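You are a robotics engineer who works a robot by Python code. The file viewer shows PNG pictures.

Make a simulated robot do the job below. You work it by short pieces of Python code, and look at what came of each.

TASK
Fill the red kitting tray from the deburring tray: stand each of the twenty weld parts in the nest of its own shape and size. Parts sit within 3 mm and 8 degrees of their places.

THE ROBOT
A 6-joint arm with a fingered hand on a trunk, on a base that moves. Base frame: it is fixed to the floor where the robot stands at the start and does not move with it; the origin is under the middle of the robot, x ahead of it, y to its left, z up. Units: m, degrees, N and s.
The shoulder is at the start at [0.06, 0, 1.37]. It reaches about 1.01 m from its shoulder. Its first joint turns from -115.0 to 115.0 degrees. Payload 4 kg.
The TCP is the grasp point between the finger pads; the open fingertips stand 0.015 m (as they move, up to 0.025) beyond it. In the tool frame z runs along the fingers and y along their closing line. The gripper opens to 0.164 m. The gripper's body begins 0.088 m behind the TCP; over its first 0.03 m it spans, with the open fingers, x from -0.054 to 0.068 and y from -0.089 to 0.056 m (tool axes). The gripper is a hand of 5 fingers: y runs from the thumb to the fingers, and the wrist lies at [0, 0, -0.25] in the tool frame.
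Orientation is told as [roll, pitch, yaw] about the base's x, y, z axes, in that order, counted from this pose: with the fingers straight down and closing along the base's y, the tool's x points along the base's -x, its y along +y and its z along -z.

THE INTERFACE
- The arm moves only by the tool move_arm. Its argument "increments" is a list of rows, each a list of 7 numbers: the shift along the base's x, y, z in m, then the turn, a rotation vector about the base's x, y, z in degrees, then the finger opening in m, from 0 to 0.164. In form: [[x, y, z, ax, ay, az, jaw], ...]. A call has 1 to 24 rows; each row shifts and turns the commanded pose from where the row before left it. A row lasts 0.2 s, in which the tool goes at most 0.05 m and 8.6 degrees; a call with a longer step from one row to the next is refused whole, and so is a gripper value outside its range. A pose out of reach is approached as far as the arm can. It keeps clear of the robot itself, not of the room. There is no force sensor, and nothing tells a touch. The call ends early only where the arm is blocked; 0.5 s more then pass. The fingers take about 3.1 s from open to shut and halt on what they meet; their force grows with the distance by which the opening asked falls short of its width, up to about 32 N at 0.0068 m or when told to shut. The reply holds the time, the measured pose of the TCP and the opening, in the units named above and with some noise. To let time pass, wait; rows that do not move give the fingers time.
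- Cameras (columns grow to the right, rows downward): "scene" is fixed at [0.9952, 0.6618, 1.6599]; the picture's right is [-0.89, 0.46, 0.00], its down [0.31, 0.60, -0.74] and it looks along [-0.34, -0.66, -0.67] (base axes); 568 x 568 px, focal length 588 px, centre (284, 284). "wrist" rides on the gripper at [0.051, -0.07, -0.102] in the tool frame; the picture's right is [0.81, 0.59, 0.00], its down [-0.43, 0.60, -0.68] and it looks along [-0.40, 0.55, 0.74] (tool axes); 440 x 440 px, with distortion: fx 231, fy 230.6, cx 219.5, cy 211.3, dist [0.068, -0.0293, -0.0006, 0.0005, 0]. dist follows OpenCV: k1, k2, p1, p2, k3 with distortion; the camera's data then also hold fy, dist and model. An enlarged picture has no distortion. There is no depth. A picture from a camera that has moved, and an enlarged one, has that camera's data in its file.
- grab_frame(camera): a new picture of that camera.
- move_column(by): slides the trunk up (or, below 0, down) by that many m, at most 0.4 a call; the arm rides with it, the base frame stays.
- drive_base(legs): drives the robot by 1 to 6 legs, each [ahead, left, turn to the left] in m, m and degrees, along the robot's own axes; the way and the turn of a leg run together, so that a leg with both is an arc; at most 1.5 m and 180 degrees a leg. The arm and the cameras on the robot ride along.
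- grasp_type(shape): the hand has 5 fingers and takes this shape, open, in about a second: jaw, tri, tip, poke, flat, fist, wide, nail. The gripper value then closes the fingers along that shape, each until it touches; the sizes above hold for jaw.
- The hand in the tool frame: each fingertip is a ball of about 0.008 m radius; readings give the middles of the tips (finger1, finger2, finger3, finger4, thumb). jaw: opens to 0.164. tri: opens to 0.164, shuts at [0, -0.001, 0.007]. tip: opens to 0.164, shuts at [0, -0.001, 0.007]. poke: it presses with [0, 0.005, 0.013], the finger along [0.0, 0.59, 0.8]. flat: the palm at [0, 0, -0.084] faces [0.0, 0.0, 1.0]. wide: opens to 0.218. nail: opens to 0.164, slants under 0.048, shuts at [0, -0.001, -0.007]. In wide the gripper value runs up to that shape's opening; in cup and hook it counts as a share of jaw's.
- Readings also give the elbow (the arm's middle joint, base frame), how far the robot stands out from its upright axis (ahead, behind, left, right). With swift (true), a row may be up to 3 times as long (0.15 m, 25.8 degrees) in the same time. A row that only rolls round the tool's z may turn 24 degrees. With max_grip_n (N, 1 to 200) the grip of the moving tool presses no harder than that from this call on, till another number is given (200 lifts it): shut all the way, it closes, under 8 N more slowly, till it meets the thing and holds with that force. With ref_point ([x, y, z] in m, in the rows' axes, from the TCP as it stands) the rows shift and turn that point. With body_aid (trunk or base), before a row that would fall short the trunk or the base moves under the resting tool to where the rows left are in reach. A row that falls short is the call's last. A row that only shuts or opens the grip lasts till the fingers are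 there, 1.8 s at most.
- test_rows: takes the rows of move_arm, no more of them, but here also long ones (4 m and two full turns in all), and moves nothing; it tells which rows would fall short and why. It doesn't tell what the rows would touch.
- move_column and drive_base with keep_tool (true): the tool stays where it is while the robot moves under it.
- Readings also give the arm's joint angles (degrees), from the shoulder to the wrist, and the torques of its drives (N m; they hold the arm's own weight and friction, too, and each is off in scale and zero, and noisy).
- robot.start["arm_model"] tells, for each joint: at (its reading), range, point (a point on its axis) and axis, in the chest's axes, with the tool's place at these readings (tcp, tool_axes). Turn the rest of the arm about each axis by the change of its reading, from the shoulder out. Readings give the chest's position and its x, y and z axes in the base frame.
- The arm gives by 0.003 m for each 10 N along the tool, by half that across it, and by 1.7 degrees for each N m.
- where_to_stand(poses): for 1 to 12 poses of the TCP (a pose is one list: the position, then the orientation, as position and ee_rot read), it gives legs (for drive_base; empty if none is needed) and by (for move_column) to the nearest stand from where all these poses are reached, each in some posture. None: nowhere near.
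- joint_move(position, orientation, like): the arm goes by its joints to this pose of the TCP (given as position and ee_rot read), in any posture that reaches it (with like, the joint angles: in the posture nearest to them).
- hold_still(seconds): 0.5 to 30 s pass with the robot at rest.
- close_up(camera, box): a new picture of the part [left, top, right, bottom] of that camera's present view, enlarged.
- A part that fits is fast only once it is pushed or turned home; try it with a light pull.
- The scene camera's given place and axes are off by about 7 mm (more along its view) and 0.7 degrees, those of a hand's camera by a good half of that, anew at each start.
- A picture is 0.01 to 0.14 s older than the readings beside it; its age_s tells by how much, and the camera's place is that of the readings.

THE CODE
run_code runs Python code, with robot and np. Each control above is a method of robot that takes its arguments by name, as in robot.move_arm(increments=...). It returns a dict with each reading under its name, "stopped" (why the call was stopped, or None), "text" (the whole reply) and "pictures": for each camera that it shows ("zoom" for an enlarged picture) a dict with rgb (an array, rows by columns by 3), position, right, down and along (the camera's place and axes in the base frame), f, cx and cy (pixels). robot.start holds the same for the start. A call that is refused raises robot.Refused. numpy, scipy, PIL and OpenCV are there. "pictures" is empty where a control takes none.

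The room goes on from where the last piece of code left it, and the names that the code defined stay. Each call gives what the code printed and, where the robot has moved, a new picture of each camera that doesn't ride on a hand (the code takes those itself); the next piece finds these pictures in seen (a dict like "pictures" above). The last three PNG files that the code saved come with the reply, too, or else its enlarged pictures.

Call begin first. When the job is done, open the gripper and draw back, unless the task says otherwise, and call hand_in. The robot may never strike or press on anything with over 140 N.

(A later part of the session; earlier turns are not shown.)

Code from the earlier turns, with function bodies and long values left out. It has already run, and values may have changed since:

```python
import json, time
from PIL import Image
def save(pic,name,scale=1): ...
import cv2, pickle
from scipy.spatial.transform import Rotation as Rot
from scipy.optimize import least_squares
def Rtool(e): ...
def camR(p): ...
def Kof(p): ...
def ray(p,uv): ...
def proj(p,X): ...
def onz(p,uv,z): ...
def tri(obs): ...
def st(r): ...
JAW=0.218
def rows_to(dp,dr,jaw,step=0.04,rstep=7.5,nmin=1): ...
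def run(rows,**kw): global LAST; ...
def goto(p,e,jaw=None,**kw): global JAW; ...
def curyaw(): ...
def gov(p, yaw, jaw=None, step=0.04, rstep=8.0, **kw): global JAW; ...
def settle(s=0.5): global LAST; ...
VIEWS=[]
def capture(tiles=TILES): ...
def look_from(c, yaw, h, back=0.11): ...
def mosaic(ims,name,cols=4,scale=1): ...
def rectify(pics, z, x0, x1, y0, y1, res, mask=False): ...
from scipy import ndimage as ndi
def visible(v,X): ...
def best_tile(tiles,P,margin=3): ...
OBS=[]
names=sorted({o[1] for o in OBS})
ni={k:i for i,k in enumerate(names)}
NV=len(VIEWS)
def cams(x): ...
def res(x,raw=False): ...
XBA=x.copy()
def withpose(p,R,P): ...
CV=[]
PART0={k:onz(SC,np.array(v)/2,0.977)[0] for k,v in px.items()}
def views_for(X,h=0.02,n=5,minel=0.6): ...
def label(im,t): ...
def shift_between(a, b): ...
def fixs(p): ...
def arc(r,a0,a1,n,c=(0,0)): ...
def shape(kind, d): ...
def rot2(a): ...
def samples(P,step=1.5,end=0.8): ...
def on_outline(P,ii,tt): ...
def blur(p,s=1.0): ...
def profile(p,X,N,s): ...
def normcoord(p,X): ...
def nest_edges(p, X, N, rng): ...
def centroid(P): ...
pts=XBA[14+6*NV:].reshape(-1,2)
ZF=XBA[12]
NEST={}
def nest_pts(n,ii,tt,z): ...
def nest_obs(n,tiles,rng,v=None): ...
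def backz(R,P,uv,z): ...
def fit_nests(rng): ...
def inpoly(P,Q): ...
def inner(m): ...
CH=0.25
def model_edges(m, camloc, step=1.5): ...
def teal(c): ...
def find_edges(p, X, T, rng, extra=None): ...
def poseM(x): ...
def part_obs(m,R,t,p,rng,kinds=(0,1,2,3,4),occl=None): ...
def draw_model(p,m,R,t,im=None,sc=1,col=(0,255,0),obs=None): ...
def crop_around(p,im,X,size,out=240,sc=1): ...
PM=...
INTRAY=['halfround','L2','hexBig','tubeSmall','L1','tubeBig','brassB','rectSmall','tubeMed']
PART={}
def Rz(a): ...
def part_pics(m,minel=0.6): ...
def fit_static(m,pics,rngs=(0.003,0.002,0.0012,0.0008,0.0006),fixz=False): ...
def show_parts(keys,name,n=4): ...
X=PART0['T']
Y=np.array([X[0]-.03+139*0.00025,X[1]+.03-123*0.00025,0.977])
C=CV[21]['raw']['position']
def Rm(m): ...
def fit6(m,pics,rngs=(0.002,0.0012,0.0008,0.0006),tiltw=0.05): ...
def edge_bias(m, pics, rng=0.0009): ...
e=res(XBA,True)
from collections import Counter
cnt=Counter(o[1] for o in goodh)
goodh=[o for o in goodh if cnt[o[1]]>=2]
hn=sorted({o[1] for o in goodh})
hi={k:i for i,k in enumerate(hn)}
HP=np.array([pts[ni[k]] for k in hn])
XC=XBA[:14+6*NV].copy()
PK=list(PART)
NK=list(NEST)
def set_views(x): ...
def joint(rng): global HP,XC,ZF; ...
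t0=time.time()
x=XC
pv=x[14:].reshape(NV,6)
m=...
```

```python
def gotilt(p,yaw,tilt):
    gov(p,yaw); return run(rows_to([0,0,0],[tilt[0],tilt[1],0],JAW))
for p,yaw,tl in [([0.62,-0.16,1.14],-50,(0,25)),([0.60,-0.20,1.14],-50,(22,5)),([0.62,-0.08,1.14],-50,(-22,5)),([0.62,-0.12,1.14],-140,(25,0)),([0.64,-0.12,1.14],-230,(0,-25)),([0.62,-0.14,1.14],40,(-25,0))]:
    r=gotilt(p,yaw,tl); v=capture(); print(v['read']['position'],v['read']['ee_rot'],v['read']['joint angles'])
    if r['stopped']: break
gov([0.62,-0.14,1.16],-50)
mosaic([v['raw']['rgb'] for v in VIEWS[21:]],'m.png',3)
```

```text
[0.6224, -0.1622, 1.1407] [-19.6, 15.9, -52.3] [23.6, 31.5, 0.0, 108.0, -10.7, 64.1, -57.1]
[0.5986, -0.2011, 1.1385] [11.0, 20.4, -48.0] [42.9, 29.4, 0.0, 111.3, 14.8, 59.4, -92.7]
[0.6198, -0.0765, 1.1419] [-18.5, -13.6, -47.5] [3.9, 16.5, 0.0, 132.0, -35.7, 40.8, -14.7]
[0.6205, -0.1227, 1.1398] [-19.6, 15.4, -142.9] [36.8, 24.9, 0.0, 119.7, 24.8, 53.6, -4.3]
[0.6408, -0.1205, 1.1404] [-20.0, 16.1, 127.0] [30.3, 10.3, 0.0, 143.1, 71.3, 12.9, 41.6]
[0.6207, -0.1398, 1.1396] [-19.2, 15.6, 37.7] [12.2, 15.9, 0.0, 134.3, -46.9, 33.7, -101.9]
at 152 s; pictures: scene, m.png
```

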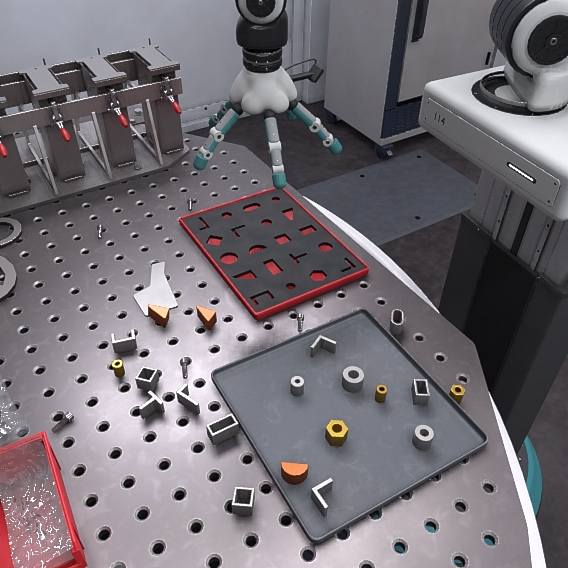

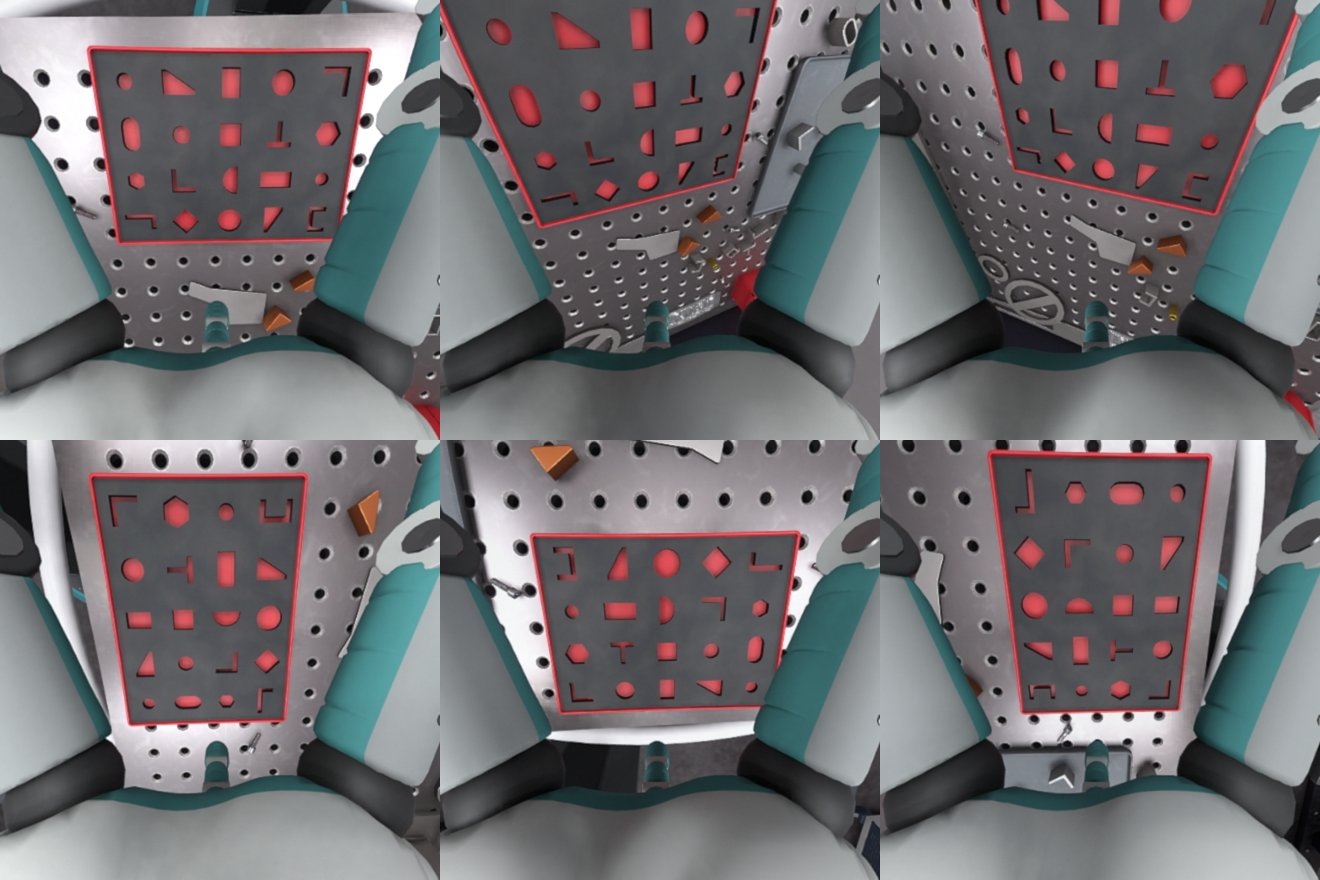

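```python
def shift_map(dz):
    global ZF
    ZF+=dz
    for m in PART.values(): m['t']=m['t']+[0,0,dz]
    for v in CV:
        v['raw']=withpose(v['raw'],camR(v['raw']),v['raw']['position']+[0,0,dz]); v['tiles']=[withpose(t,camR(t),t['position']+[0,0,dz]) for t in v['tiles']]
shift_map(0.9596-ZF)
MT=XBA[:3].copy(); MR=XC[3:6].copy()
def mounted(p):
    R=camR(p); return R@Rot.from_rotvec(MR).as_matrix(),p['position']+R@MT
def localize(tiles,R,P,pivot,rngs=(0.003,0.0015,0.0008),nests=None,v=None,sig=(0.001,0.15)):
    # camera pose from the nests' rims; prior about the pivot
    x=np.zeros(6); pivot=np.array(pivot)
    def pose(x):
        dR=Rot.from_rotvec(x[3:],degrees=True).as_matrix(); return dR@R,pivot+dR@(P-pivot)+x[:3]/1000
    for rng in rngs:
        Rn,Pn=pose(x); ts=[withpose(t,Rn,Pn) for t in tiles]; Xs=[];Ns=[];Us=[]
        vv=None if v is None else {'raw':withpose(v['raw'],Rn,Pn)}
        for k in (nests if nests is not None else NEST):
            n=NEST[k]
            if (Pn[2]-ZF)/np.linalg.norm(Pn-[*n['xy'],ZF])<0.4: continue
            o=nest_obs(n,ts,rng,vv)
            if o is None: continue
            X,N=nest_pts(n,o[0],o[1],ZF); Xs.append(X);Ns.append(N);Us.append(o[2])
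        if not Xs: return Rn,Pn,x,(0,0)
        X,N,U=map(np.concatenate,(Xs,Ns,Us))
        def f(x):
            Rn,Pn=pose(x); e=((backz(Rn,Pn,U,ZF)-X)*N).sum(1)*1000/(rng*250)
            return np.r_[e/np.sqrt(np.sqrt(1+e*e))*0.7,x[:3]/sig[0]/1000,x[3:]/sig[1]]
        s=least_squares(f,x); x=s.x
    Rn,Pn=pose(x); return Rn,Pn,x,(len(X),round(float(np.median(np.abs(((backz(Rn,Pn,U,ZF)-X)*N).sum(1))))*1000,3))
LOC=[(camR(v['raw']),v['raw']['position']) for v in CV[:21]]
for v in VIEWS[21:]:
    R,P=mounted(v['raw']); Rn,Pn,x,q=localize(v['tiles'],R,P,v['read']['position'],v=v,sig=(0.003,0.5)); LOC.append((Rn,Pn)); print(np.round(x,2),q)
def f(x,raw=False):
    out=[]
    for v,(Rn,Pn) in zip(VIEWS,LOC):
        R=camR(v['raw']); P=v['raw']['position']+R@x[:3]/1000; R=R@Rot.from_rotvec(x[3:6],degrees=True).as_matrix(); tcp=np.array(v['read']['position'])
        dR=Rn@R.T; out.append(np.r_[((Pn+x[6:9]/1000-dR@(P-tcp))-tcp)*1000,Rot.from_matrix(dR).as_rotvec(degrees=True)])
    out=np.array(out)
    return out if raw else np.r_[(out/[.6,.6,.6,.06,.06,.06]).ravel(),x[:3]/2.5]
s=least_squares(f,np.zeros(9)); print(np.round(s.x,2),np.round(np.sqrt(np.diag(np.linalg.inv(s.jac.T@s.jac))),2)); print(np.round(f(s.x,True)[21:],2)); print(f(s.x,True).std(0))
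HE=s.x.copy()
```

```text
[ 0.03 -0.94  0.4  -0.    0.01  0.06] (1115, 0.083)
[-0.37 -1.63  0.36  0.06 -0.02 -0.09] (1058, 0.075)
[ 0.2   1.32  0.15 -0.03  0.04 -0.08] (933, 0.078)
[-0.22 -0.33 -0.55 -0.06 -0.08  0.04] (1122, 0.087)
[-0.91 -0.27  0.61 -0.09 -0.06  0.04] (1124, 0.083)
[-0.87  1.29  0.19 -0.03 -0.05  0.08] (1141, 0.08)
[ 1.75  1.84 -2.86  0.4   0.24  0.05  0.01 -0.05  1.85] [0.12 0.39 0.48 0.01 0.01 0.01 0.12 0.12 0.61]
[[-0.77 -0.96  0.23 -0.01  0.01  0.06]
 [-0.42 -0.82  0.22  0.06 -0.02 -0.1 ]
 [ 0.16  0.48 -0.03 -0.03  0.04 -0.08]
 [-0.18  0.42 -0.73 -0.06 -0.08  0.03]
 [-0.08 -0.37  0.44 -0.09 -0.06  0.03]
 [-0.9   0.45  0.01 -0.03 -0.05  0.07]]
[0.5984 0.5748 0.5249 0.0474 0.038  0.0624]
at 152 s; pictures: none, as the robot has not moved
```

```python
dz=0.0021; shift_map(dz); LOC=[(R,P+[0,0,dz]) for R,P in LOC]
s=least_squares(lambda y:f(np.r_[y,0,0,0]),np.zeros(6)); MT=s.x[:3]/1000; MR=np.radians(s.x[3:]); print(s.x,ZF)
RS=camR(CV[-1]['raw']); PS=CV[-1]['raw']['position']
# camera in the tool frame
acc=[]
for v in VIEWS:
    R,P=mounted(v['raw']); Rt=Rtool(v['read']['ee_rot']); acc.append((Rt.T@R,Rt.T@(P-v['read']['position'])))
RCT=Rot.from_matrix(np.array([a[0] for a in acc])).mean().as_matrix(); PCT=np.mean([a[1] for a in acc],0); print(PCT,np.std([a[1] for a in acc],0))
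def scene_zoom(X,half=0.04):
    p=CV[-1]['raw']; c=proj(p,X)[0]+.5; r=max(half*p['f']/((np.array(X)-PS)@RS[:,2]),47)
    b=[int(round(c[0]-r)),int(round(c[1]-r))]; n=int(round(2*r)); b=[min(max(q,0),568-n) for q in b]
    return withpose(fixs(robot.close_up(camera='scene',box=[b[0],b[1],b[0]+n,b[1]+n])['pictures']['zoom']),RS,PS)
def wrist_zoom(box):
    p=robot.close_up(camera='wrist',box=box)['pictures']['zoom']; return withpose(p,*mounted(p))
def tool_of(p):
    Rt=camR(p)@RCT.T; return Rt,p['position']-Rt@PCT
def draw_tips(p,Rt,Pt,tips,im=None,sc=2):
    if im is None: im=cv2.resize(p['rgb'].astype(np.uint8),None,fx=sc,fy=sc,interpolation=cv2.INTER_CUBIC)
    for q in tips:
        X=Pt+Rt@np.array(q); v=X-p['position']; 
        if v@camR(p)[:,2]<0.02: continue
        v/=np.linalg.norm(v); a=np.cross(v,[0,0,1]);a/=np.linalg.norm(a);b=np.cross(v,a); th=np.linspace(0,2*np.pi,40)
        uv=(proj(p,X+0.008*(np.outer(np.cos(th),a)+np.outer(np.sin(th),b)))+.5)*sc-.5
        if np.abs(uv).max()<5000: cv2.polylines(im,[np.round(uv*16).astype(np.int32)],True,(255,255,0),1,cv2.LINE_AA,4)
    return im
LAST=robot.grasp_type(shape='tip'); JAW=0.154
gov([0.72,0.10,1.10],-120,0.036); run([[0,0,0,0,0,0,0.036]]); settle(1.0)
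print(st(LAST))
wz=wrist_zoom([140,130,300,290]); Rt,Pt=tool_of(wz); sz=scene_zoom(Pt+[0,0,0.02],0.07)
mosaic([draw_tips(wz,Rt,Pt,LAST['fingertips']),cv2.resize(draw_tips(sz,Rt,Pt,LAST['fingertips']),(880,880))],'m.png',2)
```

```text
[ 1.7585  1.981  -3.0552  0.4004  0.2355  0.0476] 0.9617
[ 0.0526 -0.0699 -0.1053] [0.0011 0.0009 0.0007]
{'time_s': 157.8, 'position': [0.7194, 0.1006, 1.1013], 'ee_rot': [0.2, -0.4, -120.0], 'width': 0.0358, 'stopped': None, 'fingertips': [[0.113, -0.0375, -0.0109], [0.0151, 0.0214, 0.0075], [-0.0158, 0.0212, 0.0068], [-0.1125, -0.0372, -0.0116], [-0.0003, -0.0264, 0.0074]], 'joint angles': [-7.3, 28.3, 0.0, 117.1, -0.6, 34.6, 38.1]}
at 158 s; pictures: scene, m.png
```

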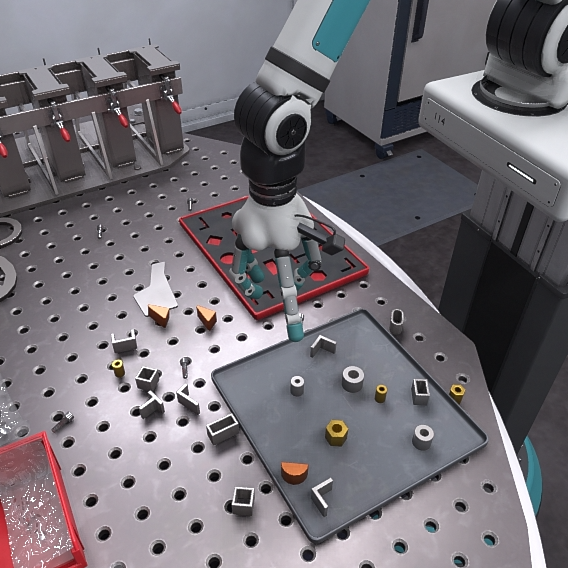

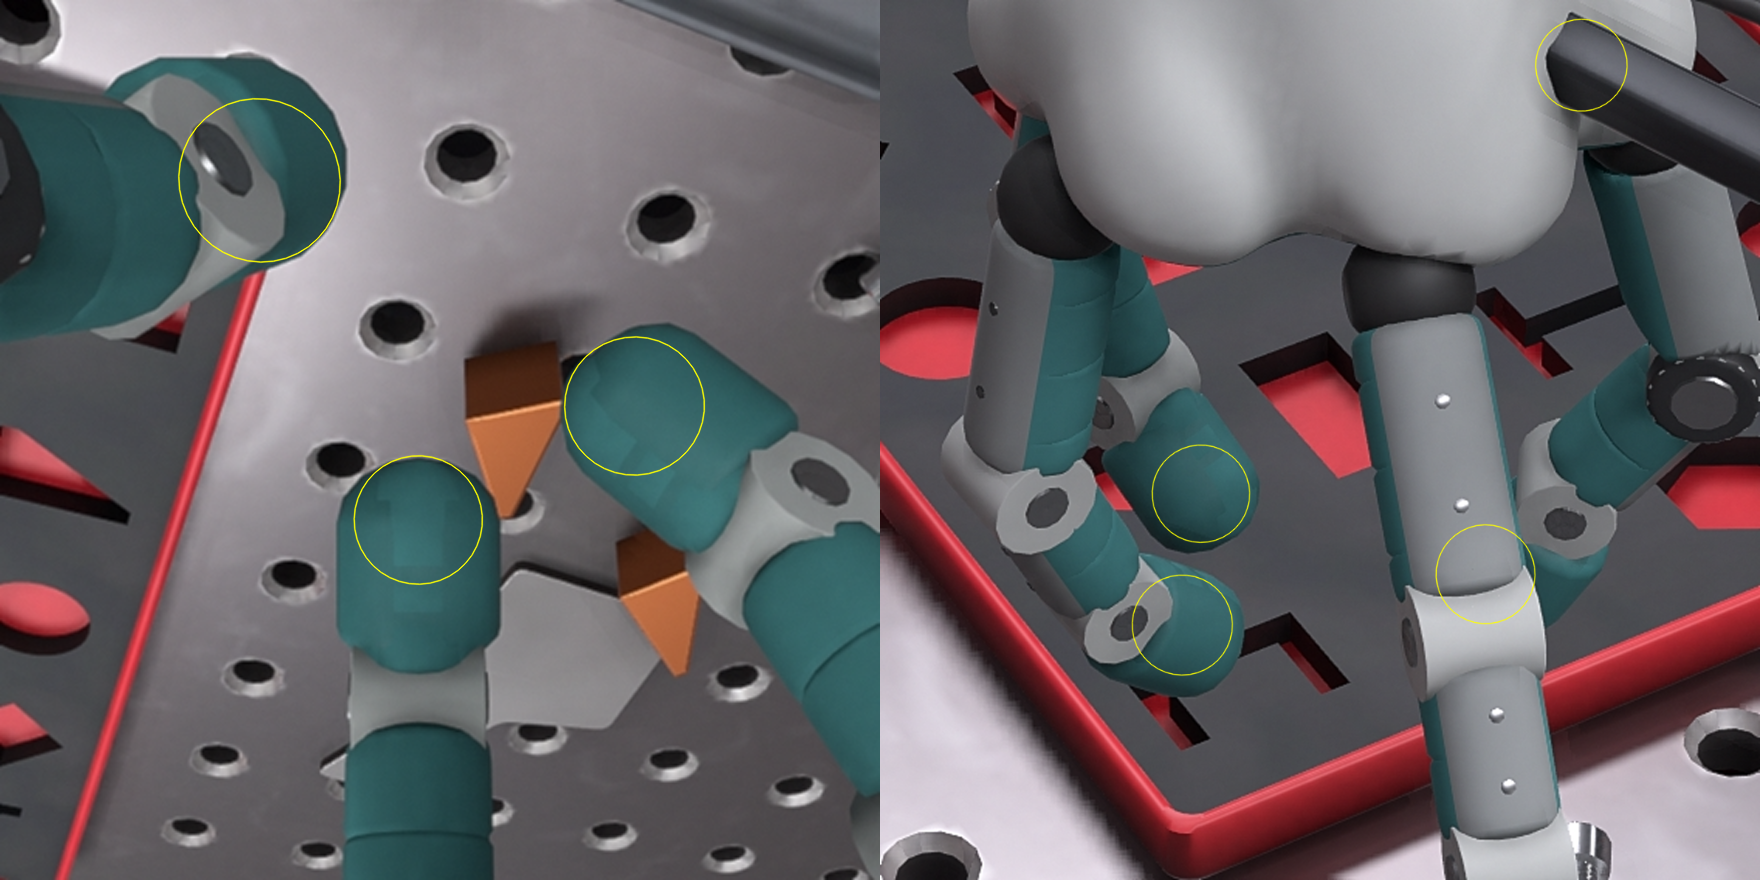

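```python
for v,(Rn,Pn) in list(zip(VIEWS,LOC))[:21]:
    Rt=Rn@RCT.T; Pt=Pn-Rt@PCT; Rr=Rtool(v['read']['ee_rot']); R2,P2=tool_of(withpose(v['raw'],*mounted(v['raw'])))
    zt=-Rt[:,2]; zr=-Rr[:,2]
    print('true-read',np.round((Pt-v['read']['position'])*1000,1),np.round(Rot.from_matrix(Rt@Rr.T).as_rotvec(degrees=True),2),' true-cam',np.round((Pt-P2)*1000,1),' tilt true',np.round(np.degrees([-zt[1],zt[0]]),2),'read',np.round(np.degrees([-zr[1],zr[0]]),2))
gov([0.72,0.08,1.17],-114); 
d=np.array([0.72,0.08,1.17])-PS; ax=np.cross([0,0,1],d); ax/=np.linalg.norm(ax)
run(rows_to([0,0,0],-ax*37,JAW)); settle(); print(st(LAST))
wz=wrist_zoom([140,130,300,290]); Rt,Pt=tool_of(wz); sz=scene_zoom(Pt+[0,0,0.01],0.05)
Image.fromarray(draw_tips(sz,Rt,Pt,LAST['fingertips'])).save('m.png')
```

```text
true-read [-0.5 -1.5 -0.1] [-0.02 -0.07 -0.15]  true-cam [ 0.3 -0.7  0.1]  tilt true [-0.22 -0.17] read [-0.2 -0.1]
true-read [-1.4 -1.3 -0.3] [-0.12 -0.06 -0.05]  true-cam [-1.   0.4 -0.7]  tilt true [-0.08  0.08] read [0.04 0.14]
true-read [-0.8 -0.5  0.4] [-0.05 -0.06 -0.04]  true-cam [-0.3 -0.6  0.5]  tilt true [-0.47 -0.02] read [-0.42  0.04]
true-read [ 0.5 -1.4  0.9] [-0.07  0.05 -0.03]  true-cam [ 0.3 -0.6  1.3]  tilt true [-0.11 -0.31] read [-0.04 -0.36]
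true-read [ 1.4 -1.3  0.7] [ 0.   -0.01  0.03]  true-cam [ 0.1 -0.1  0.1]  tilt true [0.05 0.21] read [0.05 0.22]
true-read [1.1 0.1 0.1] [-0.03 -0.05 -0.  ]  true-cam [ 0.  -0.2  0.3]  tilt true [-0.3  -0.22] read [-0.27 -0.17]
true-read [ 0.7  0.2 -1.2] [-0.01 -0.05  0.05]  true-cam [ 0.2 -0.9 -0.1]  tilt true [-0.04  0.37] read [-0.04  0.42]
true-read [-0.5  1.  -0.7] [-0.01 -0.18  0.06]  true-cam [ 0.3  0.6 -0.2]  tilt true [0.32 0.2 ] read [0.32 0.38]
true-read [ 0.7 -0.1 -0. ] [-0.02  0.01  0.06]  true-cam [-0.1  0.   1. ]  tilt true [-0.2  -0.36] read [-0.18 -0.37]
true-read [ 0.5 -0.5  0.9] [ 0.13 -0.13  0.02]  true-cam [-0.1 -0.3 -0.3]  tilt true [-0.02  0.  ] read [-0.15  0.13]
true-read [ 0.  -0.8  0.1] [0.04 0.01 0.12]  true-cam [0.5 0.7 0.7]  tilt true [-0.45 -0.11] read [-0.49 -0.11]
true-read [ 0.4 -0.6 -0.4] [ 0.07  0.02 -0.09]  true-cam [-1.3  0.5  0.1]  tilt true [ 0.1 -0.2] read [ 0.03 -0.22]
true-read [-0.  -1.6 -0.6] [0.08 0.02 0.06]  true-cam [-0.6  0.5 -0.2]  tilt true [-0.11 -0.21] read [-0.19 -0.23]
true-read [-0.5 -0.5 -0.4] [0.15 0.05 0.02]  true-cam [ 1.2  1.5 -0.8]  tilt true [-0.08  0.24] read [-0.23  0.19]
true-read [0.3 0.4 1. ] [-0.06 -0.02 -0.06]  true-cam [0.1 0.5 0.1]  tilt true [-0.16  0.33] read [-0.1   0.35]
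true-read [-0.1 -0.5 -0.1] [ 0.05  0.17 -0.12]  true-cam [ 0.3 -0.2 -0.6]  tilt true [0.41 0.14] read [ 0.36 -0.04]
true-read [ 0.6 -0.1 -0.1] [-0.    0.01 -0.01]  true-cam [-0.1  0.  -0.7]  tilt true [-0.05 -0.21] read [-0.05 -0.22]
true-read [ 1.1 -0.4  0.4] [0.12 0.07 0.03]  true-cam [ 0.6 -0.2  0.3]  tilt true [-0.05 -0.03] read [-0.17 -0.1 ]
true-read [ 0.8 -1.2 -0. ] [-0.06  0.03 -0.02]  true-cam [ 1.5  0.2 -0.4]  tilt true [-0.31  0.47] read [-0.24  0.45]
true-read [ 0.2 -1.2 -0.2] [-0.02  0.1   0.05]  true-cam [-0.3  0.4  0.2]  tilt true [0.41 0.07] read [ 0.42 -0.04]
true-read [ 0.5 -0.5  0.6] [-0.01  0.    0.  ]  true-cam [ 0.4  0.2 -0.7]  tilt true [0.1 0.3] read [0.12 0.29]
{'time_s': 160.8, 'position': [0.721, 0.0808, 1.1688], 'ee_rot': [-0.5, -36.7, -114.3], 'width': 0.0358, 'stopped': None, 'fingertips': [[0.113, -0.0375, -0.0109], [0.0151, 0.0214, 0.0075], [-0.0158, 0.0212, 0.0068], [-0.1125, -0.0372, -0.0116], [-0.0003, -0.0264, 0.0074]], 'joint angles': [-18.2, 36.4, 0.0, 99.0, -26.9, 73.5, 57.3]}
at 161 s; pictures: scene, m.png
```

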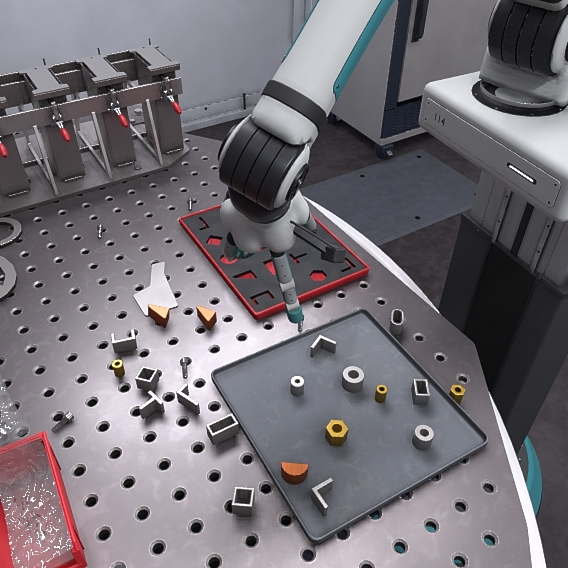

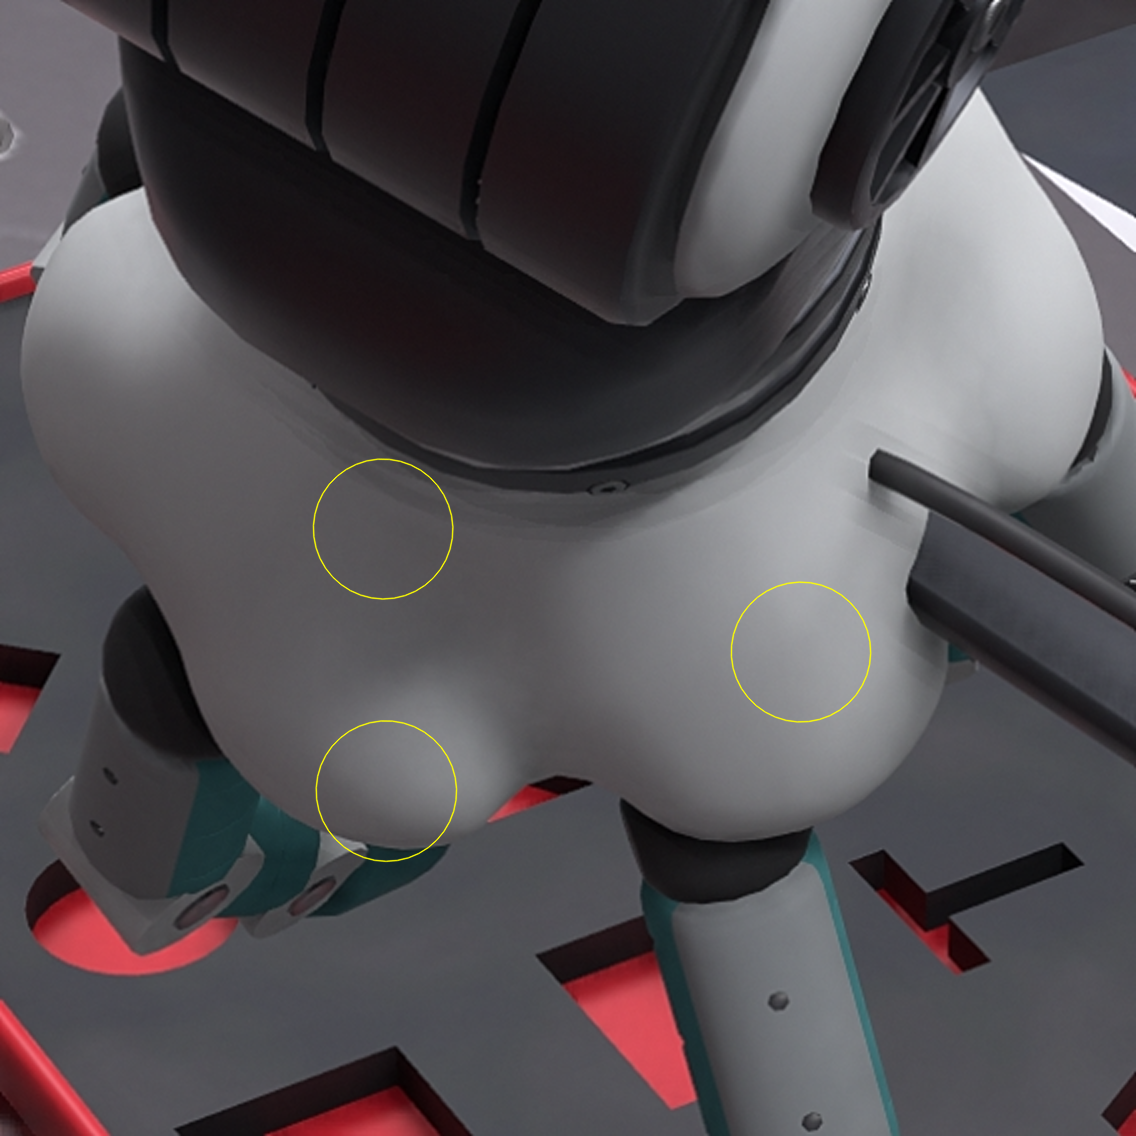

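```python
run(rows_to([0,0,0],ax*37,JAW)); run(rows_to([0.05,0,0],ax*36,JAW)); settle(); print(st(LAST))
wz=wrist_zoom([140,130,300,290]); Rt,Pt=tool_of(wz); sz=scene_zoom(Pt+[0,0,0.01],0.05)
Image.fromarray(draw_tips(sz,Rt,Pt,LAST['fingertips'])).save('m.png')
```

```text
{'time_s': 164.8, 'position': [0.769, 0.0799, 1.1689], 'ee_rot': [0.9, 36.1, -113.9], 'width': 0.0358, 'stopped': None, 'fingertips': [[0.113, -0.0375, -0.0109], [0.0151, 0.0214, 0.0075], [-0.0158, 0.0212, 0.0068], [-0.1125, -0.0372, -0.0116], [-0.0003, -0.0264, 0.0074]], 'joint angles': [12.1, 25.1, 0.0, 118.4, 57.2, 43.0, -33.3]}
at 165 s; pictures: scene, m.png
```

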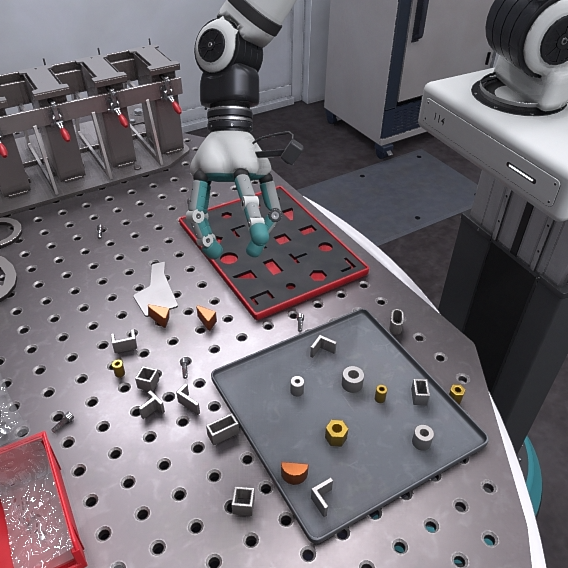

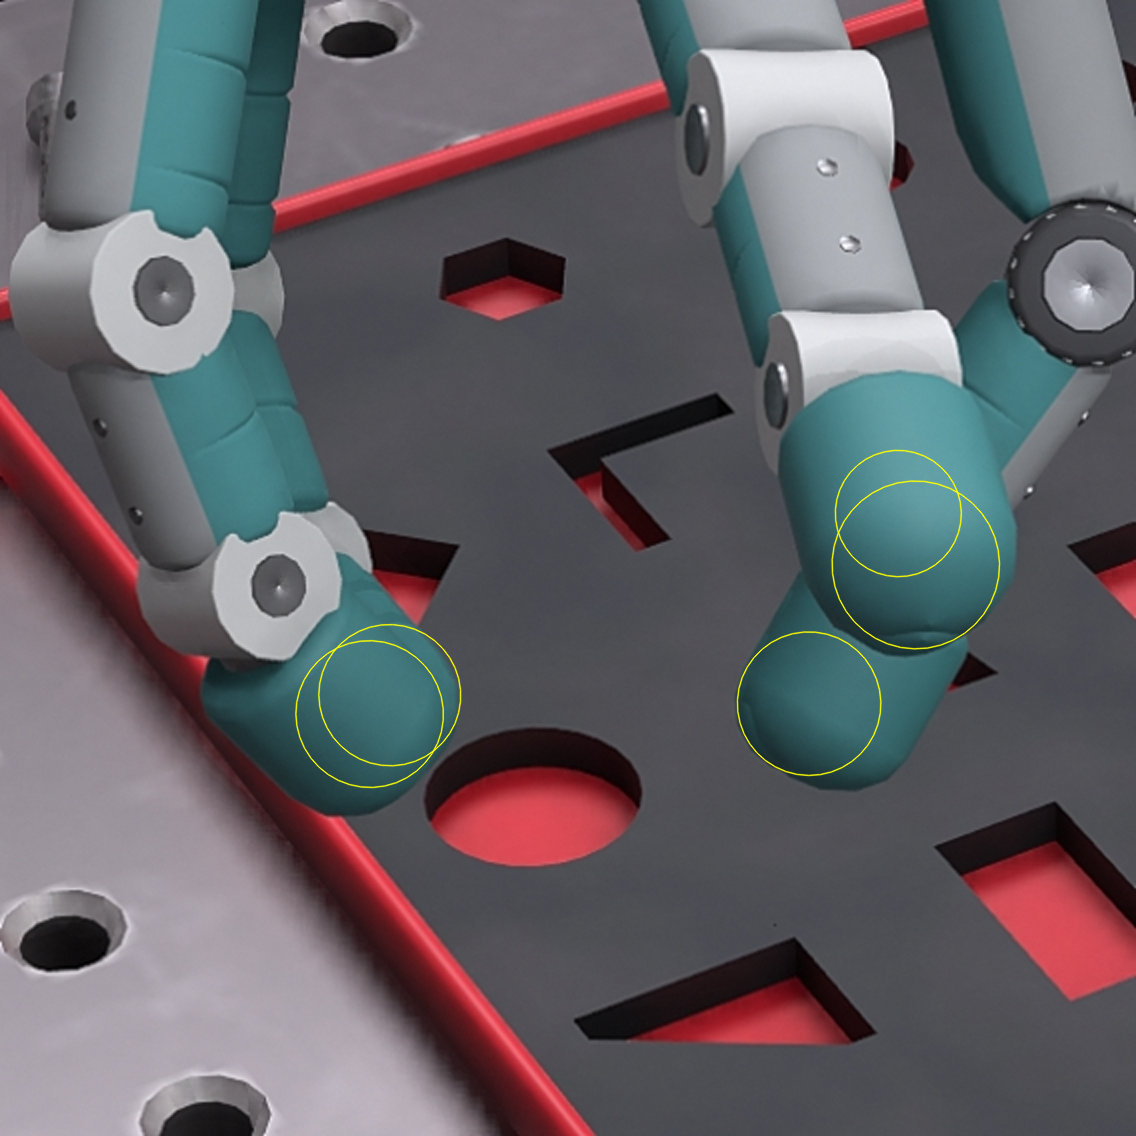

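```python
gov([0.72,0.10,1.12],-100)
ims=[]
for j in [0.044,0.030,0.024,0.018,0.014,0.010,0.006,0.002,0.016,0.028]:
    JAW=j; run([[0,0,0,0,0,0,j]]); settle(0.6); t=np.array(LAST['fingertips'])*1000
    print(j,LAST['time_s'],LAST['width'],np.round(np.hypot(t[[1,2,4],0],t[[1,2,4],1]),1),t[[1,2,4,0,3]].tolist())
    if j in(0.018,0.010,0.006,0.002):
        wz=wrist_zoom([160,150,280,270]); ims.append(draw_tips(wz,*tool_of(wz),LAST['fingertips'],sc=1))
mosaic(ims,'m.png')
```

```text
0.044 167.9 0.0431 [30.  29.3 29.3] [[17.8, 24.1, 7.4], [-18.0, 23.099999999999998, 7.6], [0.2, -29.3, 6.5], [113.0, -37.5, -10.9], [-112.5, -37.199999999999996, -11.6]]
0.03 169.6 0.0298 [23.8 23.3 22.5] [[14.5, 18.9, 7.3], [-14.200000000000001, 18.5, 6.6], [0.1, -22.5, 7.9], [113.10000000000001, -37.400000000000006, -10.8], [-110.3, -35.1, -8.3]]
0.024 171.1 0.0229 [19.5 20.  19.8] [[11.0, 16.1, 6.8999999999999995], [-12.5, 15.6, 6.7], [-0.3, -19.8, 6.8999999999999995], [105.89999999999999, -33.8, -3.4], [-109.8, -35.3, -9.2]]
0.018 172.6 0.0168 [17.3 17.1 16.5] [[9.799999999999999, 14.200000000000001, 6.6], [-10.4, 13.6, 7.0], [-0.6, -16.5, 7.2], [113.10000000000001, -37.1, -10.6], [-111.5, -36.6, -8.4]]
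0.014 173.9 0.0123 [14.1 12.9 14.3] [[9.0, 10.8, 5.5], [-7.5, 10.5, 6.2], [0.1, -14.3, 6.1000000000000005], [112.69999999999999, -36.3, -10.3], [-104.1, -34.6, -2.7]]
0.01 175.2 0.0098 [11.9 12.1 13.3] [[7.2, 9.5, 7.1000000000000005], [-7.3, 9.700000000000001, 5.6], [0.1, -13.299999999999999, 6.5], [113.10000000000001, -37.5, -11.1], [-112.5, -36.6, -10.1]]
0.006 176.5 0.0053 [11.5 10.9 10.3] [[7.0, 9.1, 6.4], [-7.2, 8.200000000000001, 7.3], [0.5, -10.3, 6.0], [112.10000000000001, -37.3, -9.5], [-112.0, -36.2, -10.200000000000001]]
0.002 178.0 0.0001 [7.8 6.3 2.1] [[6.6, 4.2, 8.9], [-4.8999999999999995, 3.9, 9.9], [-0.1, -2.1, 5.3], [97.3, -31.6, 0.4], [-96.0, -31.7, 1.0]]
0.016 179.6 0.0151 [16.4 15.8 15.8] [[9.9, 13.100000000000001, 6.8], [-9.299999999999999, 12.8, 7.4], [-0.2, -15.8, 6.4], [113.8, -36.900000000000006, -11.4], [-113.19999999999999, -37.0, -11.4]]
0.028 181.0 0.0264 [21.4 22.3 22.4] [[13.4, 16.7, 6.8], [-12.6, 18.4, 6.5], [-0.3, -22.4, 7.3], [113.8, -36.900000000000006, -11.4], [-113.19999999999999, -37.0, -11.4]]
at 181 s; pictures: scene, m.png
```

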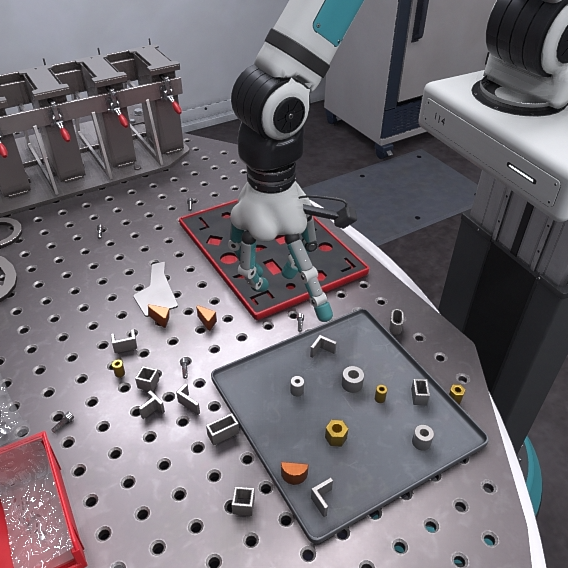

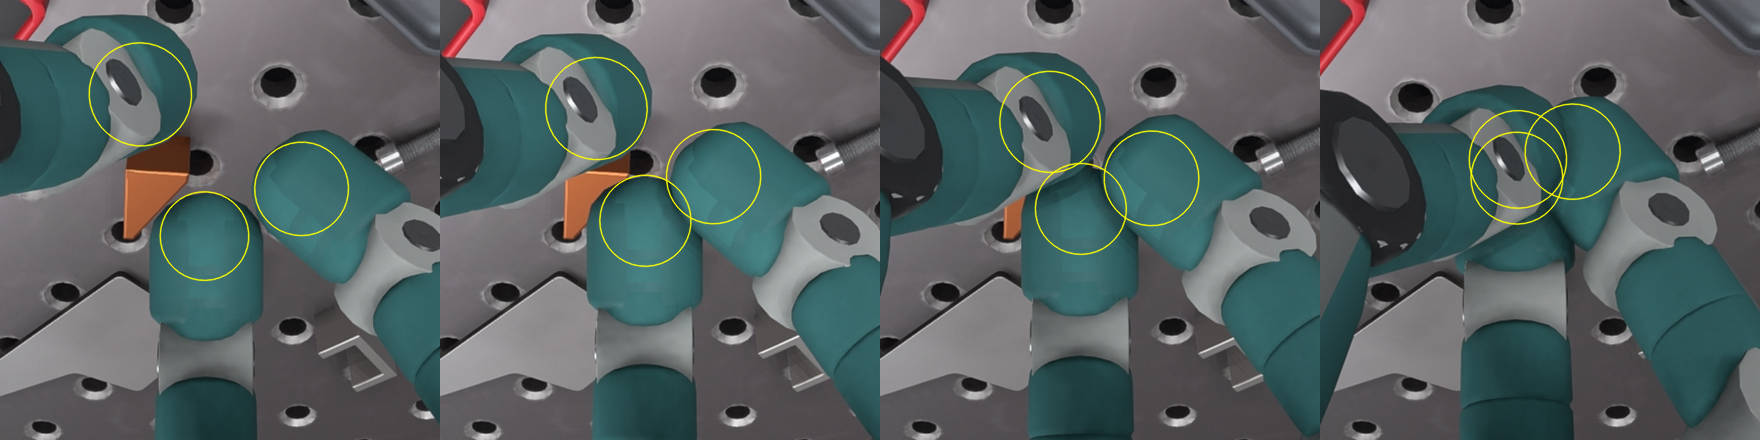

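```python
DIRS=np.array([[np.cos(np.radians(a)),np.sin(np.radians(a))] for a in (54,126,270)])   # seen from above, hand yaw 0
def closest(P,Q):
    A=P;B=np.roll(P,-1,0);E=B-A
    t=np.clip(((Q[...,None,:]-A)*E).sum(-1)/(E*E).sum(-1),0,1); C=A+t[...,None]*E
    d=np.linalg.norm(Q[...,None,:]-C,axis=-1); j=d.argmin(-1)
    return np.take_along_axis(d,j[...,None],-1)[...,0],np.take_along_axis(C,j[...,None,None],-2)[...,0,:]
def contact(P,c,phi,r0=45.):
    rs=np.arange(r0,4,-0.1); D=DIRS@rot2(phi).T; Q=c+D[:,None,:]*rs[None,:,None]
    d,C=closest(P,Q); hit=d<=8
    if not hit.any(1).all() or hit[:,0].any(): return None
    j=hit.argmax(1); i=np.arange(3); N=(C[i,j]-Q[i,j]); N/=np.linalg.norm(N,axis=1,keepdims=True)
    return rs[j],C[i,j],N,D
def mu_needed(C,N):
    g=np.stack(np.meshgrid(np.arange(-40,40,0.5),np.arange(-40,40,0.5)),-1).reshape(-1,2)+C.mean(0)+0.013
    V=g[:,None]-C; V/=np.linalg.norm(V,axis=2,keepdims=True); s=(V*N).sum(2); V=V*np.sign(s)[...,None]
    cr=lambda a,b:a[:,0]*b[:,1]-a[:,1]*b[:,0]
    w_=np.stack([cr(V[:,1],V[:,2]),cr(V[:,2],V[:,0]),cr(V[:,0],V[:,1])],1); w_=w_/(np.abs(w_).max(1,keepdims=True)+1e-9)
    ok=(w_>0.25).all(1)|(w_<-0.25).all(1)
    a=np.degrees(np.arccos(np.clip(np.abs(s),0,1))).max(1)
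    best=a[ok].min() if ok.any() else 90
    # parallel forces
    for th in np.arange(0,180,2.):
        u=np.array([np.cos(np.radians(th)),np.sin(np.radians(th))]); s=N@u; o=C@[-u[1],u[0]]
        if s[0]*s[1]>0 and s[0]*s[2]<0 and 0.2<(o[2]-o[0])/(o[1]-o[0]+1e-9)<0.8: best=min(best,np.degrees(np.arccos(np.abs(s).min())))
    return best
def balance(P,phi,c0,r0=45.):
    def f(c):
        o=contact(P,c,phi,r0)
        return np.array([30.,30]) if o is None else np.array([o[0][0]-o[0][1],o[0][:2].mean()-o[0][2]])
    c=np.array(c0,float)
    for it in range(12):
        r=f(c)
        if r[0]==30: return None
        if np.abs(r).max()<0.25: return c
        J=np.stack([(f(c+d)-f(c-d))/1.0 for d in np.eye(2)*0.5],1); st_=-np.linalg.lstsq(J,r,rcond=0.05)[0]; c=c+np.clip(st_,-3,3)
    return None
def grasp_list(m):
    P=shape(m['kind'],m['d']); com=centroid(P); out=[]
    for phi in np.arange(0,360,3.):
        seen_=[]
        for c0 in [com,com+[7,0],com+[-7,0],com+[0,7],com+[0,-7]]:
            c=balance(P,phi,c0)
            if c is None or any(np.linalg.norm(c-q)<2 for q in seen_): continue
            seen_.append(c); r,C,N,D=contact(P,c,phi); mu=mu_needed(C,N)
            if mu>30: continue
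            # robustness to 1.5 mm of misplacement
            dr=0;dn=0
            for d in [(1.5,0),(-1.5,0),(0,1.5),(0,-1.5)]:
                o=contact(P,c+np.array(d)@rot2(phi).T,phi)
                if o is None: dr=99;break
                dr=max(dr,np.abs(o[0]-r).max()); dn=max(dn,np.degrees(np.arccos(np.clip((o[2]*N).sum(1),-1,1))).max())
            e1,e2=C[1]-C[0],C[2]-C[0]; area=abs(e1[0]*e2[1]-e1[1]*e2[0])/2; hmin=2*area/max(np.linalg.norm(C-np.roll(C,1,0),axis=1))
            out.append(dict(phi=phi,c=c,r=r.mean(),mu=mu,dr=dr,dn=dn,hmin=hmin,com=np.linalg.norm(C.mean(0)-com),slip=np.degrees(np.arccos(np.clip(-(N*D).sum(1),-1,1))).max()))
    return out
t0=time.time(); GL={}
for k in ['triB','chan','T','Luneq','L1','halfround','sqA','hexBig','hexSmall']:
    GL[k]=g=grasp_list(PART[k]); g.sort(key=lambda q:q['mu']+q['slip']*0.3+q['dr']*2+max(0,14-q['hmin'])*2+q['com'])
    print(k,len(g),round(time.time()-t0)); sh=[]
    for q in g:
        if any(abs((q['phi']-o['phi']+180)%360-180)<12 and np.linalg.norm(q['c']-o['c'])<4 for o in sh): continue
        sh.append(q); print('   ',{a:np.round(b,1).tolist() for a,b in q.items()})
        if len(sh)>=6: break
    GL[k+'_top']=sh
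ims=[]
for k in ['triB','chan','T','Luneq','L1','halfround','sqA','hexBig','hexSmall']:
    P=shape(PART[k]['kind'],PART[k]['d'])
    for j in range(6):
        im=np.full((200,200,3),255,np.uint8); T_=lambda Q:np.round(np.c_[100+2.5*Q[:,0],100-2.5*Q[:,1]]).astype(np.int32)
        if j<len(GL[k+'_top']):
            q=GL[k+'_top'][j]; cv2.fillPoly(im,[T_(P)],(150,150,150)); r,C,N,D=contact(P,q['c'],q['phi'])
            for i in range(3): cv2.circle(im,tuple(int(a) for a in T_((q['c']+D[i]*r[i])[None])[0]),20,(255,0,0) if i==2 else (0,0,255),1)
            cv2.putText(im,f"{k} {q['phi']:.0f}",(2,12),0,0.45,(0,0,0))
        ims.append(im)
mosaic(ims,'m.png',6)
```

```text
triB 65 22
    {'phi': 69.0, 'c': [0.4, -2.9], 'r': 27.3, 'mu': 9.7, 'dr': 1.7, 'dn': 11.0, 'hmin': 19.8, 'com': 0.5, 'slip': 33.0}
    {'phi': 141.0, 'c': [-9.0, -2.4], 'r': 17.6, 'mu': 2.4, 'dr': 1.5, 'dn': 0.0, 'hmin': 8.8, 'com': 5.9, 'slip': 15.0}
    {'phi': 336.0, 'c': [-13.8, -0.1], 'r': 20.5, 'mu': 8.4, 'dr': 1.7, 'dn': 11.2, 'hmin': 17.7, 'com': 8.9, 'slip': 28.0}
    {'phi': 261.0, 'c': [-5.3, -5.2], 'r': 20.9, 'mu': 1.3, 'dr': 2.1, 'dn': 0, 'hmin': 8.8, 'com': 5.1, 'slip': 45.0}
    {'phi': 228.0, 'c': [-4.4, 3.2], 'r': 23.6, 'mu': 2.6, 'dr': 3.4, 'dn': 11.6, 'hmin': 12.1, 'com': 3.6, 'slip': 64.0}
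    {'phi': 348.0, 'c': [-15.3, -0.4], 'r': 19.9, 'mu': 17.4, 'dr': 1.5, 'dn': 10.8, 'hmin': 13.3, 'com': 10.6, 'slip': 19.0}
chan 61 46
    {'phi': 90.0, 'c': [-1.7, 0.1], 'r': 27.6, 'mu': 1.1, 'dr': 1.5, 'dn': 8.9, 'hmin': 21.0, 'com': 6.8, 'slip': 5.3}
    {'phi': 270.0, 'c': [1.7, 0.1], 'r': 27.6, 'mu': 1.1, 'dr': 1.5, 'dn': 8.9, 'hmin': 21.0, 'com': 6.8, 'slip': 5.3}
    {'phi': 78.0, 'c': [-0.8, -1.5], 'r': 27.4, 'mu': 8.2, 'dr': 1.9, 'dn': 9.8, 'hmin': 19.6, 'com': 6.0, 'slip': 33.9}
    {'phi': 282.0, 'c': [0.8, -1.5], 'r': 27.4, 'mu': 8.3, 'dr': 1.9, 'dn': 9.8, 'hmin': 19.6, 'com': 6.0, 'slip': 33.9}
    {'phi': 0.0, 'c': [0.0, 2.0], 'r': 20.9, 'mu': 5.2, 'dr': 2.1, 'dn': 12.7, 'hmin': 22.0, 'com': 6.8, 'slip': 41.2}
    {'phi': 102.0, 'c': [-0.9, 1.4], 'r': 27.3, 'mu': 8.7, 'dr': 1.9, 'dn': 9.8, 'hmin': 19.7, 'com': 8.1, 'slip': 33.9}
T 64 71
    {'phi': 180.0, 'c': [0.0, -2.5], 'r': 25.3, 'mu': 0.0, 'dr': 1.8, 'dn': 9.5, 'hmin': 26.6, 'com': 0.7, 'slip': 36.0}
    {'phi': 177.0, 'c': [-4.0, -2.0], 'r': 25.0, 'mu': 16.1, 'dr': 1.8, 'dn': 11.0, 'hmin': 22.7, 'com': 2.7, 'slip': 33.0}
    {'phi': 183.0, 'c': [4.0, -2.0], 'r': 25.0, 'mu': 16.1, 'dr': 1.8, 'dn': 11.0, 'hmin': 22.7, 'com': 2.7, 'slip': 33.0}
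    {'phi': 198.0, 'c': [3.5, -0.0], 'r': 24.0, 'mu': 15.0, 'dr': 1.8, 'dn': 10.8, 'hmin': 16.7, 'com': 3.0, 'slip': 36.0}
    {'phi': 165.0, 'c': [-4.2, -0.4], 'r': 24.1, 'mu': 16.5, 'dr': 1.9, 'dn': 10.1, 'hmin': 16.9, 'com': 2.9, 'slip': 35.2}
    {'phi': 63.0, 'c': [1.4, -2.9], 'r': 24.1, 'mu': 18.0, 'dr': 1.9, 'dn': 11.2, 'hmin': 23.6, 'com': 2.8, 'slip': 35.9}
Luneq 45 93
    {'phi': 84.0, 'c': [-0.6, -1.5], 'r': 28.7, 'mu': 2.1, 'dr': 1.9, 'dn': 11.4, 'hmin': 18.7, 'com': 3.6, 'slip': 33.9}
    {'phi': 72.0, 'c': [-0.1, -5.1], 'r': 28.4, 'mu': 17.5, 'dr': 1.8, 'dn': 11.2, 'hmin': 19.1, 'com': 1.7, 'slip': 36.0}
    {'phi': 180.0, 'c': [-4.8, -8.6], 'r': 11.5, 'mu': 0.0, 'dr': 1.9, 'dn': 0, 'hmin': 5.0, 'com': 3.6, 'slip': 36.0}
    {'phi': 180.0, 'c': [2.2, -8.6], 'r': 11.5, 'mu': 0.0, 'dr': 1.9, 'dn': 0, 'hmin': 5.0, 'com': 7.9, 'slip': 36.0}
    {'phi': 177.0, 'c': [-12.3, -1.9], 'r': 19.0, 'mu': 25.6, 'dr': 1.8, 'dn': 12.6, 'hmin': 15.1, 'com': 7.7, 'slip': 33.0}
    {'phi': 321.0, 'c': [-12.3, -1.9], 'r': 19.0, 'mu': 10.0, 'dr': 4.5, 'dn': 11.0, 'hmin': 18.7, 'com': 5.8, 'slip': 75.0}
L1 56 112
    {'phi': 54.0, 'c': [2.3, -2.4], 'r': 25.2, 'mu': 2.6, 'dr': 3.1, 'dn': 18.2, 'hmin': 15.0, 'com': 5.4, 'slip': 52.3}
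    {'phi': 216.0, 'c': [-2.4, 2.3], 'r': 25.2, 'mu': 2.6, 'dr': 3.1, 'dn': 18.2, 'hmin': 15.0, 'com': 5.4, 'slip': 52.3}
    {'phi': 315.0, 'c': [-5.4, -5.4], 'r': 21.5, 'mu': 0.3, 'dr': 6.5, 'dn': 20.6, 'hmin': 24.7, 'com': 3.3, 'slip': 75.1}
    {'phi': 90.0, 'c': [-13.6, -0.2], 'r': 11.6, 'mu': 0.0, 'dr': 1.9, 'dn': 0, 'hmin': 5.0, 'com': 9.4, 'slip': 36.0}
    {'phi': 180.0, 'c': [-0.2, -13.6], 'r': 11.6, 'mu': 0.0, 'dr': 1.9, 'dn': 0, 'hmin': 5.0, 'com': 9.4, 'slip': 36.0}
    {'phi': 66.0, 'c': [0.7, 2.1], 'r': 24.1, 'mu': 24.3, 'dr': 1.7, 'dn': 16.3, 'hmin': 15.6, 'com': 6.6, 'slip': 40.7}
halfround 90 132
    {'phi': 0.0, 'c': [0.0, 0.5], 'r': 17.6, 'mu': 0.4, 'dr': 1.5, 'dn': 9.0, 'hmin': 12.7, 'com': 3.5, 'slip': 10.2}
    {'phi': 180.0, 'c': [0.0, -1.8], 'r': 18.7, 'mu': 0.0, 'dr': 1.9, 'dn': 10.9, 'hmin': 18.0, 'com': 1.5, 'slip': 36.0}
    {'phi': 12.0, 'c': [-1.9, 0.2], 'r': 17.4, 'mu': 5.6, 'dr': 1.5, 'dn': 0, 'hmin': 12.7, 'com': 3.4, 'slip': 14.2}
    {'phi': 348.0, 'c': [1.9, 0.2], 'r': 17.4, 'mu': 7.4, 'dr': 1.5, 'dn': 0.0, 'hmin': 12.7, 'com': 3.4, 'slip': 14.2}
    {'phi': 75.0, 'c': [0.9, -7.0], 'r': 24.6, 'mu': 5.9, 'dr': 2.1, 'dn': 12.4, 'hmin': 14.4, 'com': 4.4, 'slip': 38.2}
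    {'phi': 285.0, 'c': [-0.9, -7.0], 'r': 24.6, 'mu': 6.0, 'dr': 2.1, 'dn': 12.4, 'hmin': 14.4, 'com': 4.4, 'slip': 38.2}
sqA 120 142
    {'phi': 315.0, 'c': [-2.0, -2.0], 'r': 22.8, 'mu': 0.0, 'dr': 1.5, 'dn': 10.9, 'hmin': 14.9, 'com': 0.7, 'slip': 9.0}
    {'phi': 135.0, 'c': [2.0, 2.0], 'r': 22.8, 'mu': 0.2, 'dr': 1.5, 'dn': 10.9, 'hmin': 14.9, 'com': 0.7, 'slip': 9.0}
    {'phi': 225.0, 'c': [-2.0, 2.0], 'r': 22.8, 'mu': 0.2, 'dr': 1.5, 'dn': 10.9, 'hmin': 14.9, 'com': 0.7, 'slip': 9.0}
    {'phi': 45.0, 'c': [2.0, -2.0], 'r': 22.8, 'mu': 0.2, 'dr': 1.5, 'dn': 10.9, 'hmin': 14.9, 'com': 0.7, 'slip': 9.0}
    {'phi': 0.0, 'c': [0.0, 2.2], 'r': 22.6, 'mu': 5.2, 'dr': 1.8, 'dn': 9.7, 'hmin': 22.4, 'com': 4.2, 'slip': 30.8}
    {'phi': 90.0, 'c': [-2.2, 0.0], 'r': 22.6, 'mu': 5.2, 'dr': 1.8, 'dn': 9.7, 'hmin': 22.4, 'com': 4.2, 'slip': 30.8}
hexBig 120 153
    {'phi': 270.0, 'c': [-1.0, -0.0], 'r': 22.4, 'mu': 0.3, 'dr': 1.5, 'dn': 10.9, 'hmin': 17.4, 'com': 1.7, 'slip': 6.0}
    {'phi': 90.0, 'c': [1.0, -0.0], 'r': 22.4, 'mu': 0.3, 'dr': 1.5, 'dn': 10.9, 'hmin': 17.4, 'com': 1.7, 'slip': 6.0}
    {'phi': 210.0, 'c': [-0.5, 0.9], 'r': 22.4, 'mu': 0.7, 'dr': 1.5, 'dn': 10.9, 'hmin': 17.4, 'com': 1.7, 'slip': 6.0}
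    {'phi': 150.0, 'c': [0.5, 0.9], 'r': 22.4, 'mu': 0.7, 'dr': 1.5, 'dn': 10.9, 'hmin': 17.4, 'com': 1.7, 'slip': 6.0}
    {'phi': 330.0, 'c': [-0.5, -0.9], 'r': 22.4, 'mu': 0.7, 'dr': 1.5, 'dn': 10.9, 'hmin': 17.4, 'com': 1.7, 'slip': 6.0}
    {'phi': 30.0, 'c': [0.5, -0.9], 'r': 22.4, 'mu': 0.8, 'dr': 1.5, 'dn': 10.9, 'hmin': 17.4, 'com': 1.7, 'slip': 6.0}
hexSmall 120 166
    {'phi': 90.0, 'c': [0.7, -0.0], 'r': 18.2, 'mu': 0.3, 'dr': 1.5, 'dn': 10.9, 'hmin': 12.6, 'com': 1.1, 'slip': 6.0}
    {'phi': 270.0, 'c': [-0.7, -0.0], 'r': 18.2, 'mu': 0.3, 'dr': 1.5, 'dn': 10.9, 'hmin': 12.6, 'com': 1.1, 'slip': 6.0}
    {'phi': 210.0, 'c': [-0.4, 0.7], 'r': 18.2, 'mu': 0.7, 'dr': 1.5, 'dn': 10.9, 'hmin': 12.6, 'com': 1.1, 'slip': 6.0}
    {'phi': 330.0, 'c': [-0.4, -0.7], 'r': 18.2, 'mu': 0.7, 'dr': 1.5, 'dn': 10.9, 'hmin': 12.6, 'com': 1.1, 'slip': 6.0}
    {'phi': 150.0, 'c': [0.4, 0.7], 'r': 18.2, 'mu': 0.8, 'dr': 1.5, 'dn': 10.9, 'hmin': 12.6, 'com': 1.1, 'slip': 6.0}
    {'phi': 30.0, 'c': [0.4, -0.7], 'r': 18.2, 'mu': 0.9, 'dr': 1.5, 'dn': 10.9, 'hmin': 12.6, 'com': 1.1, 'slip': 6.0}
at 181 s; pictures: m.png
```

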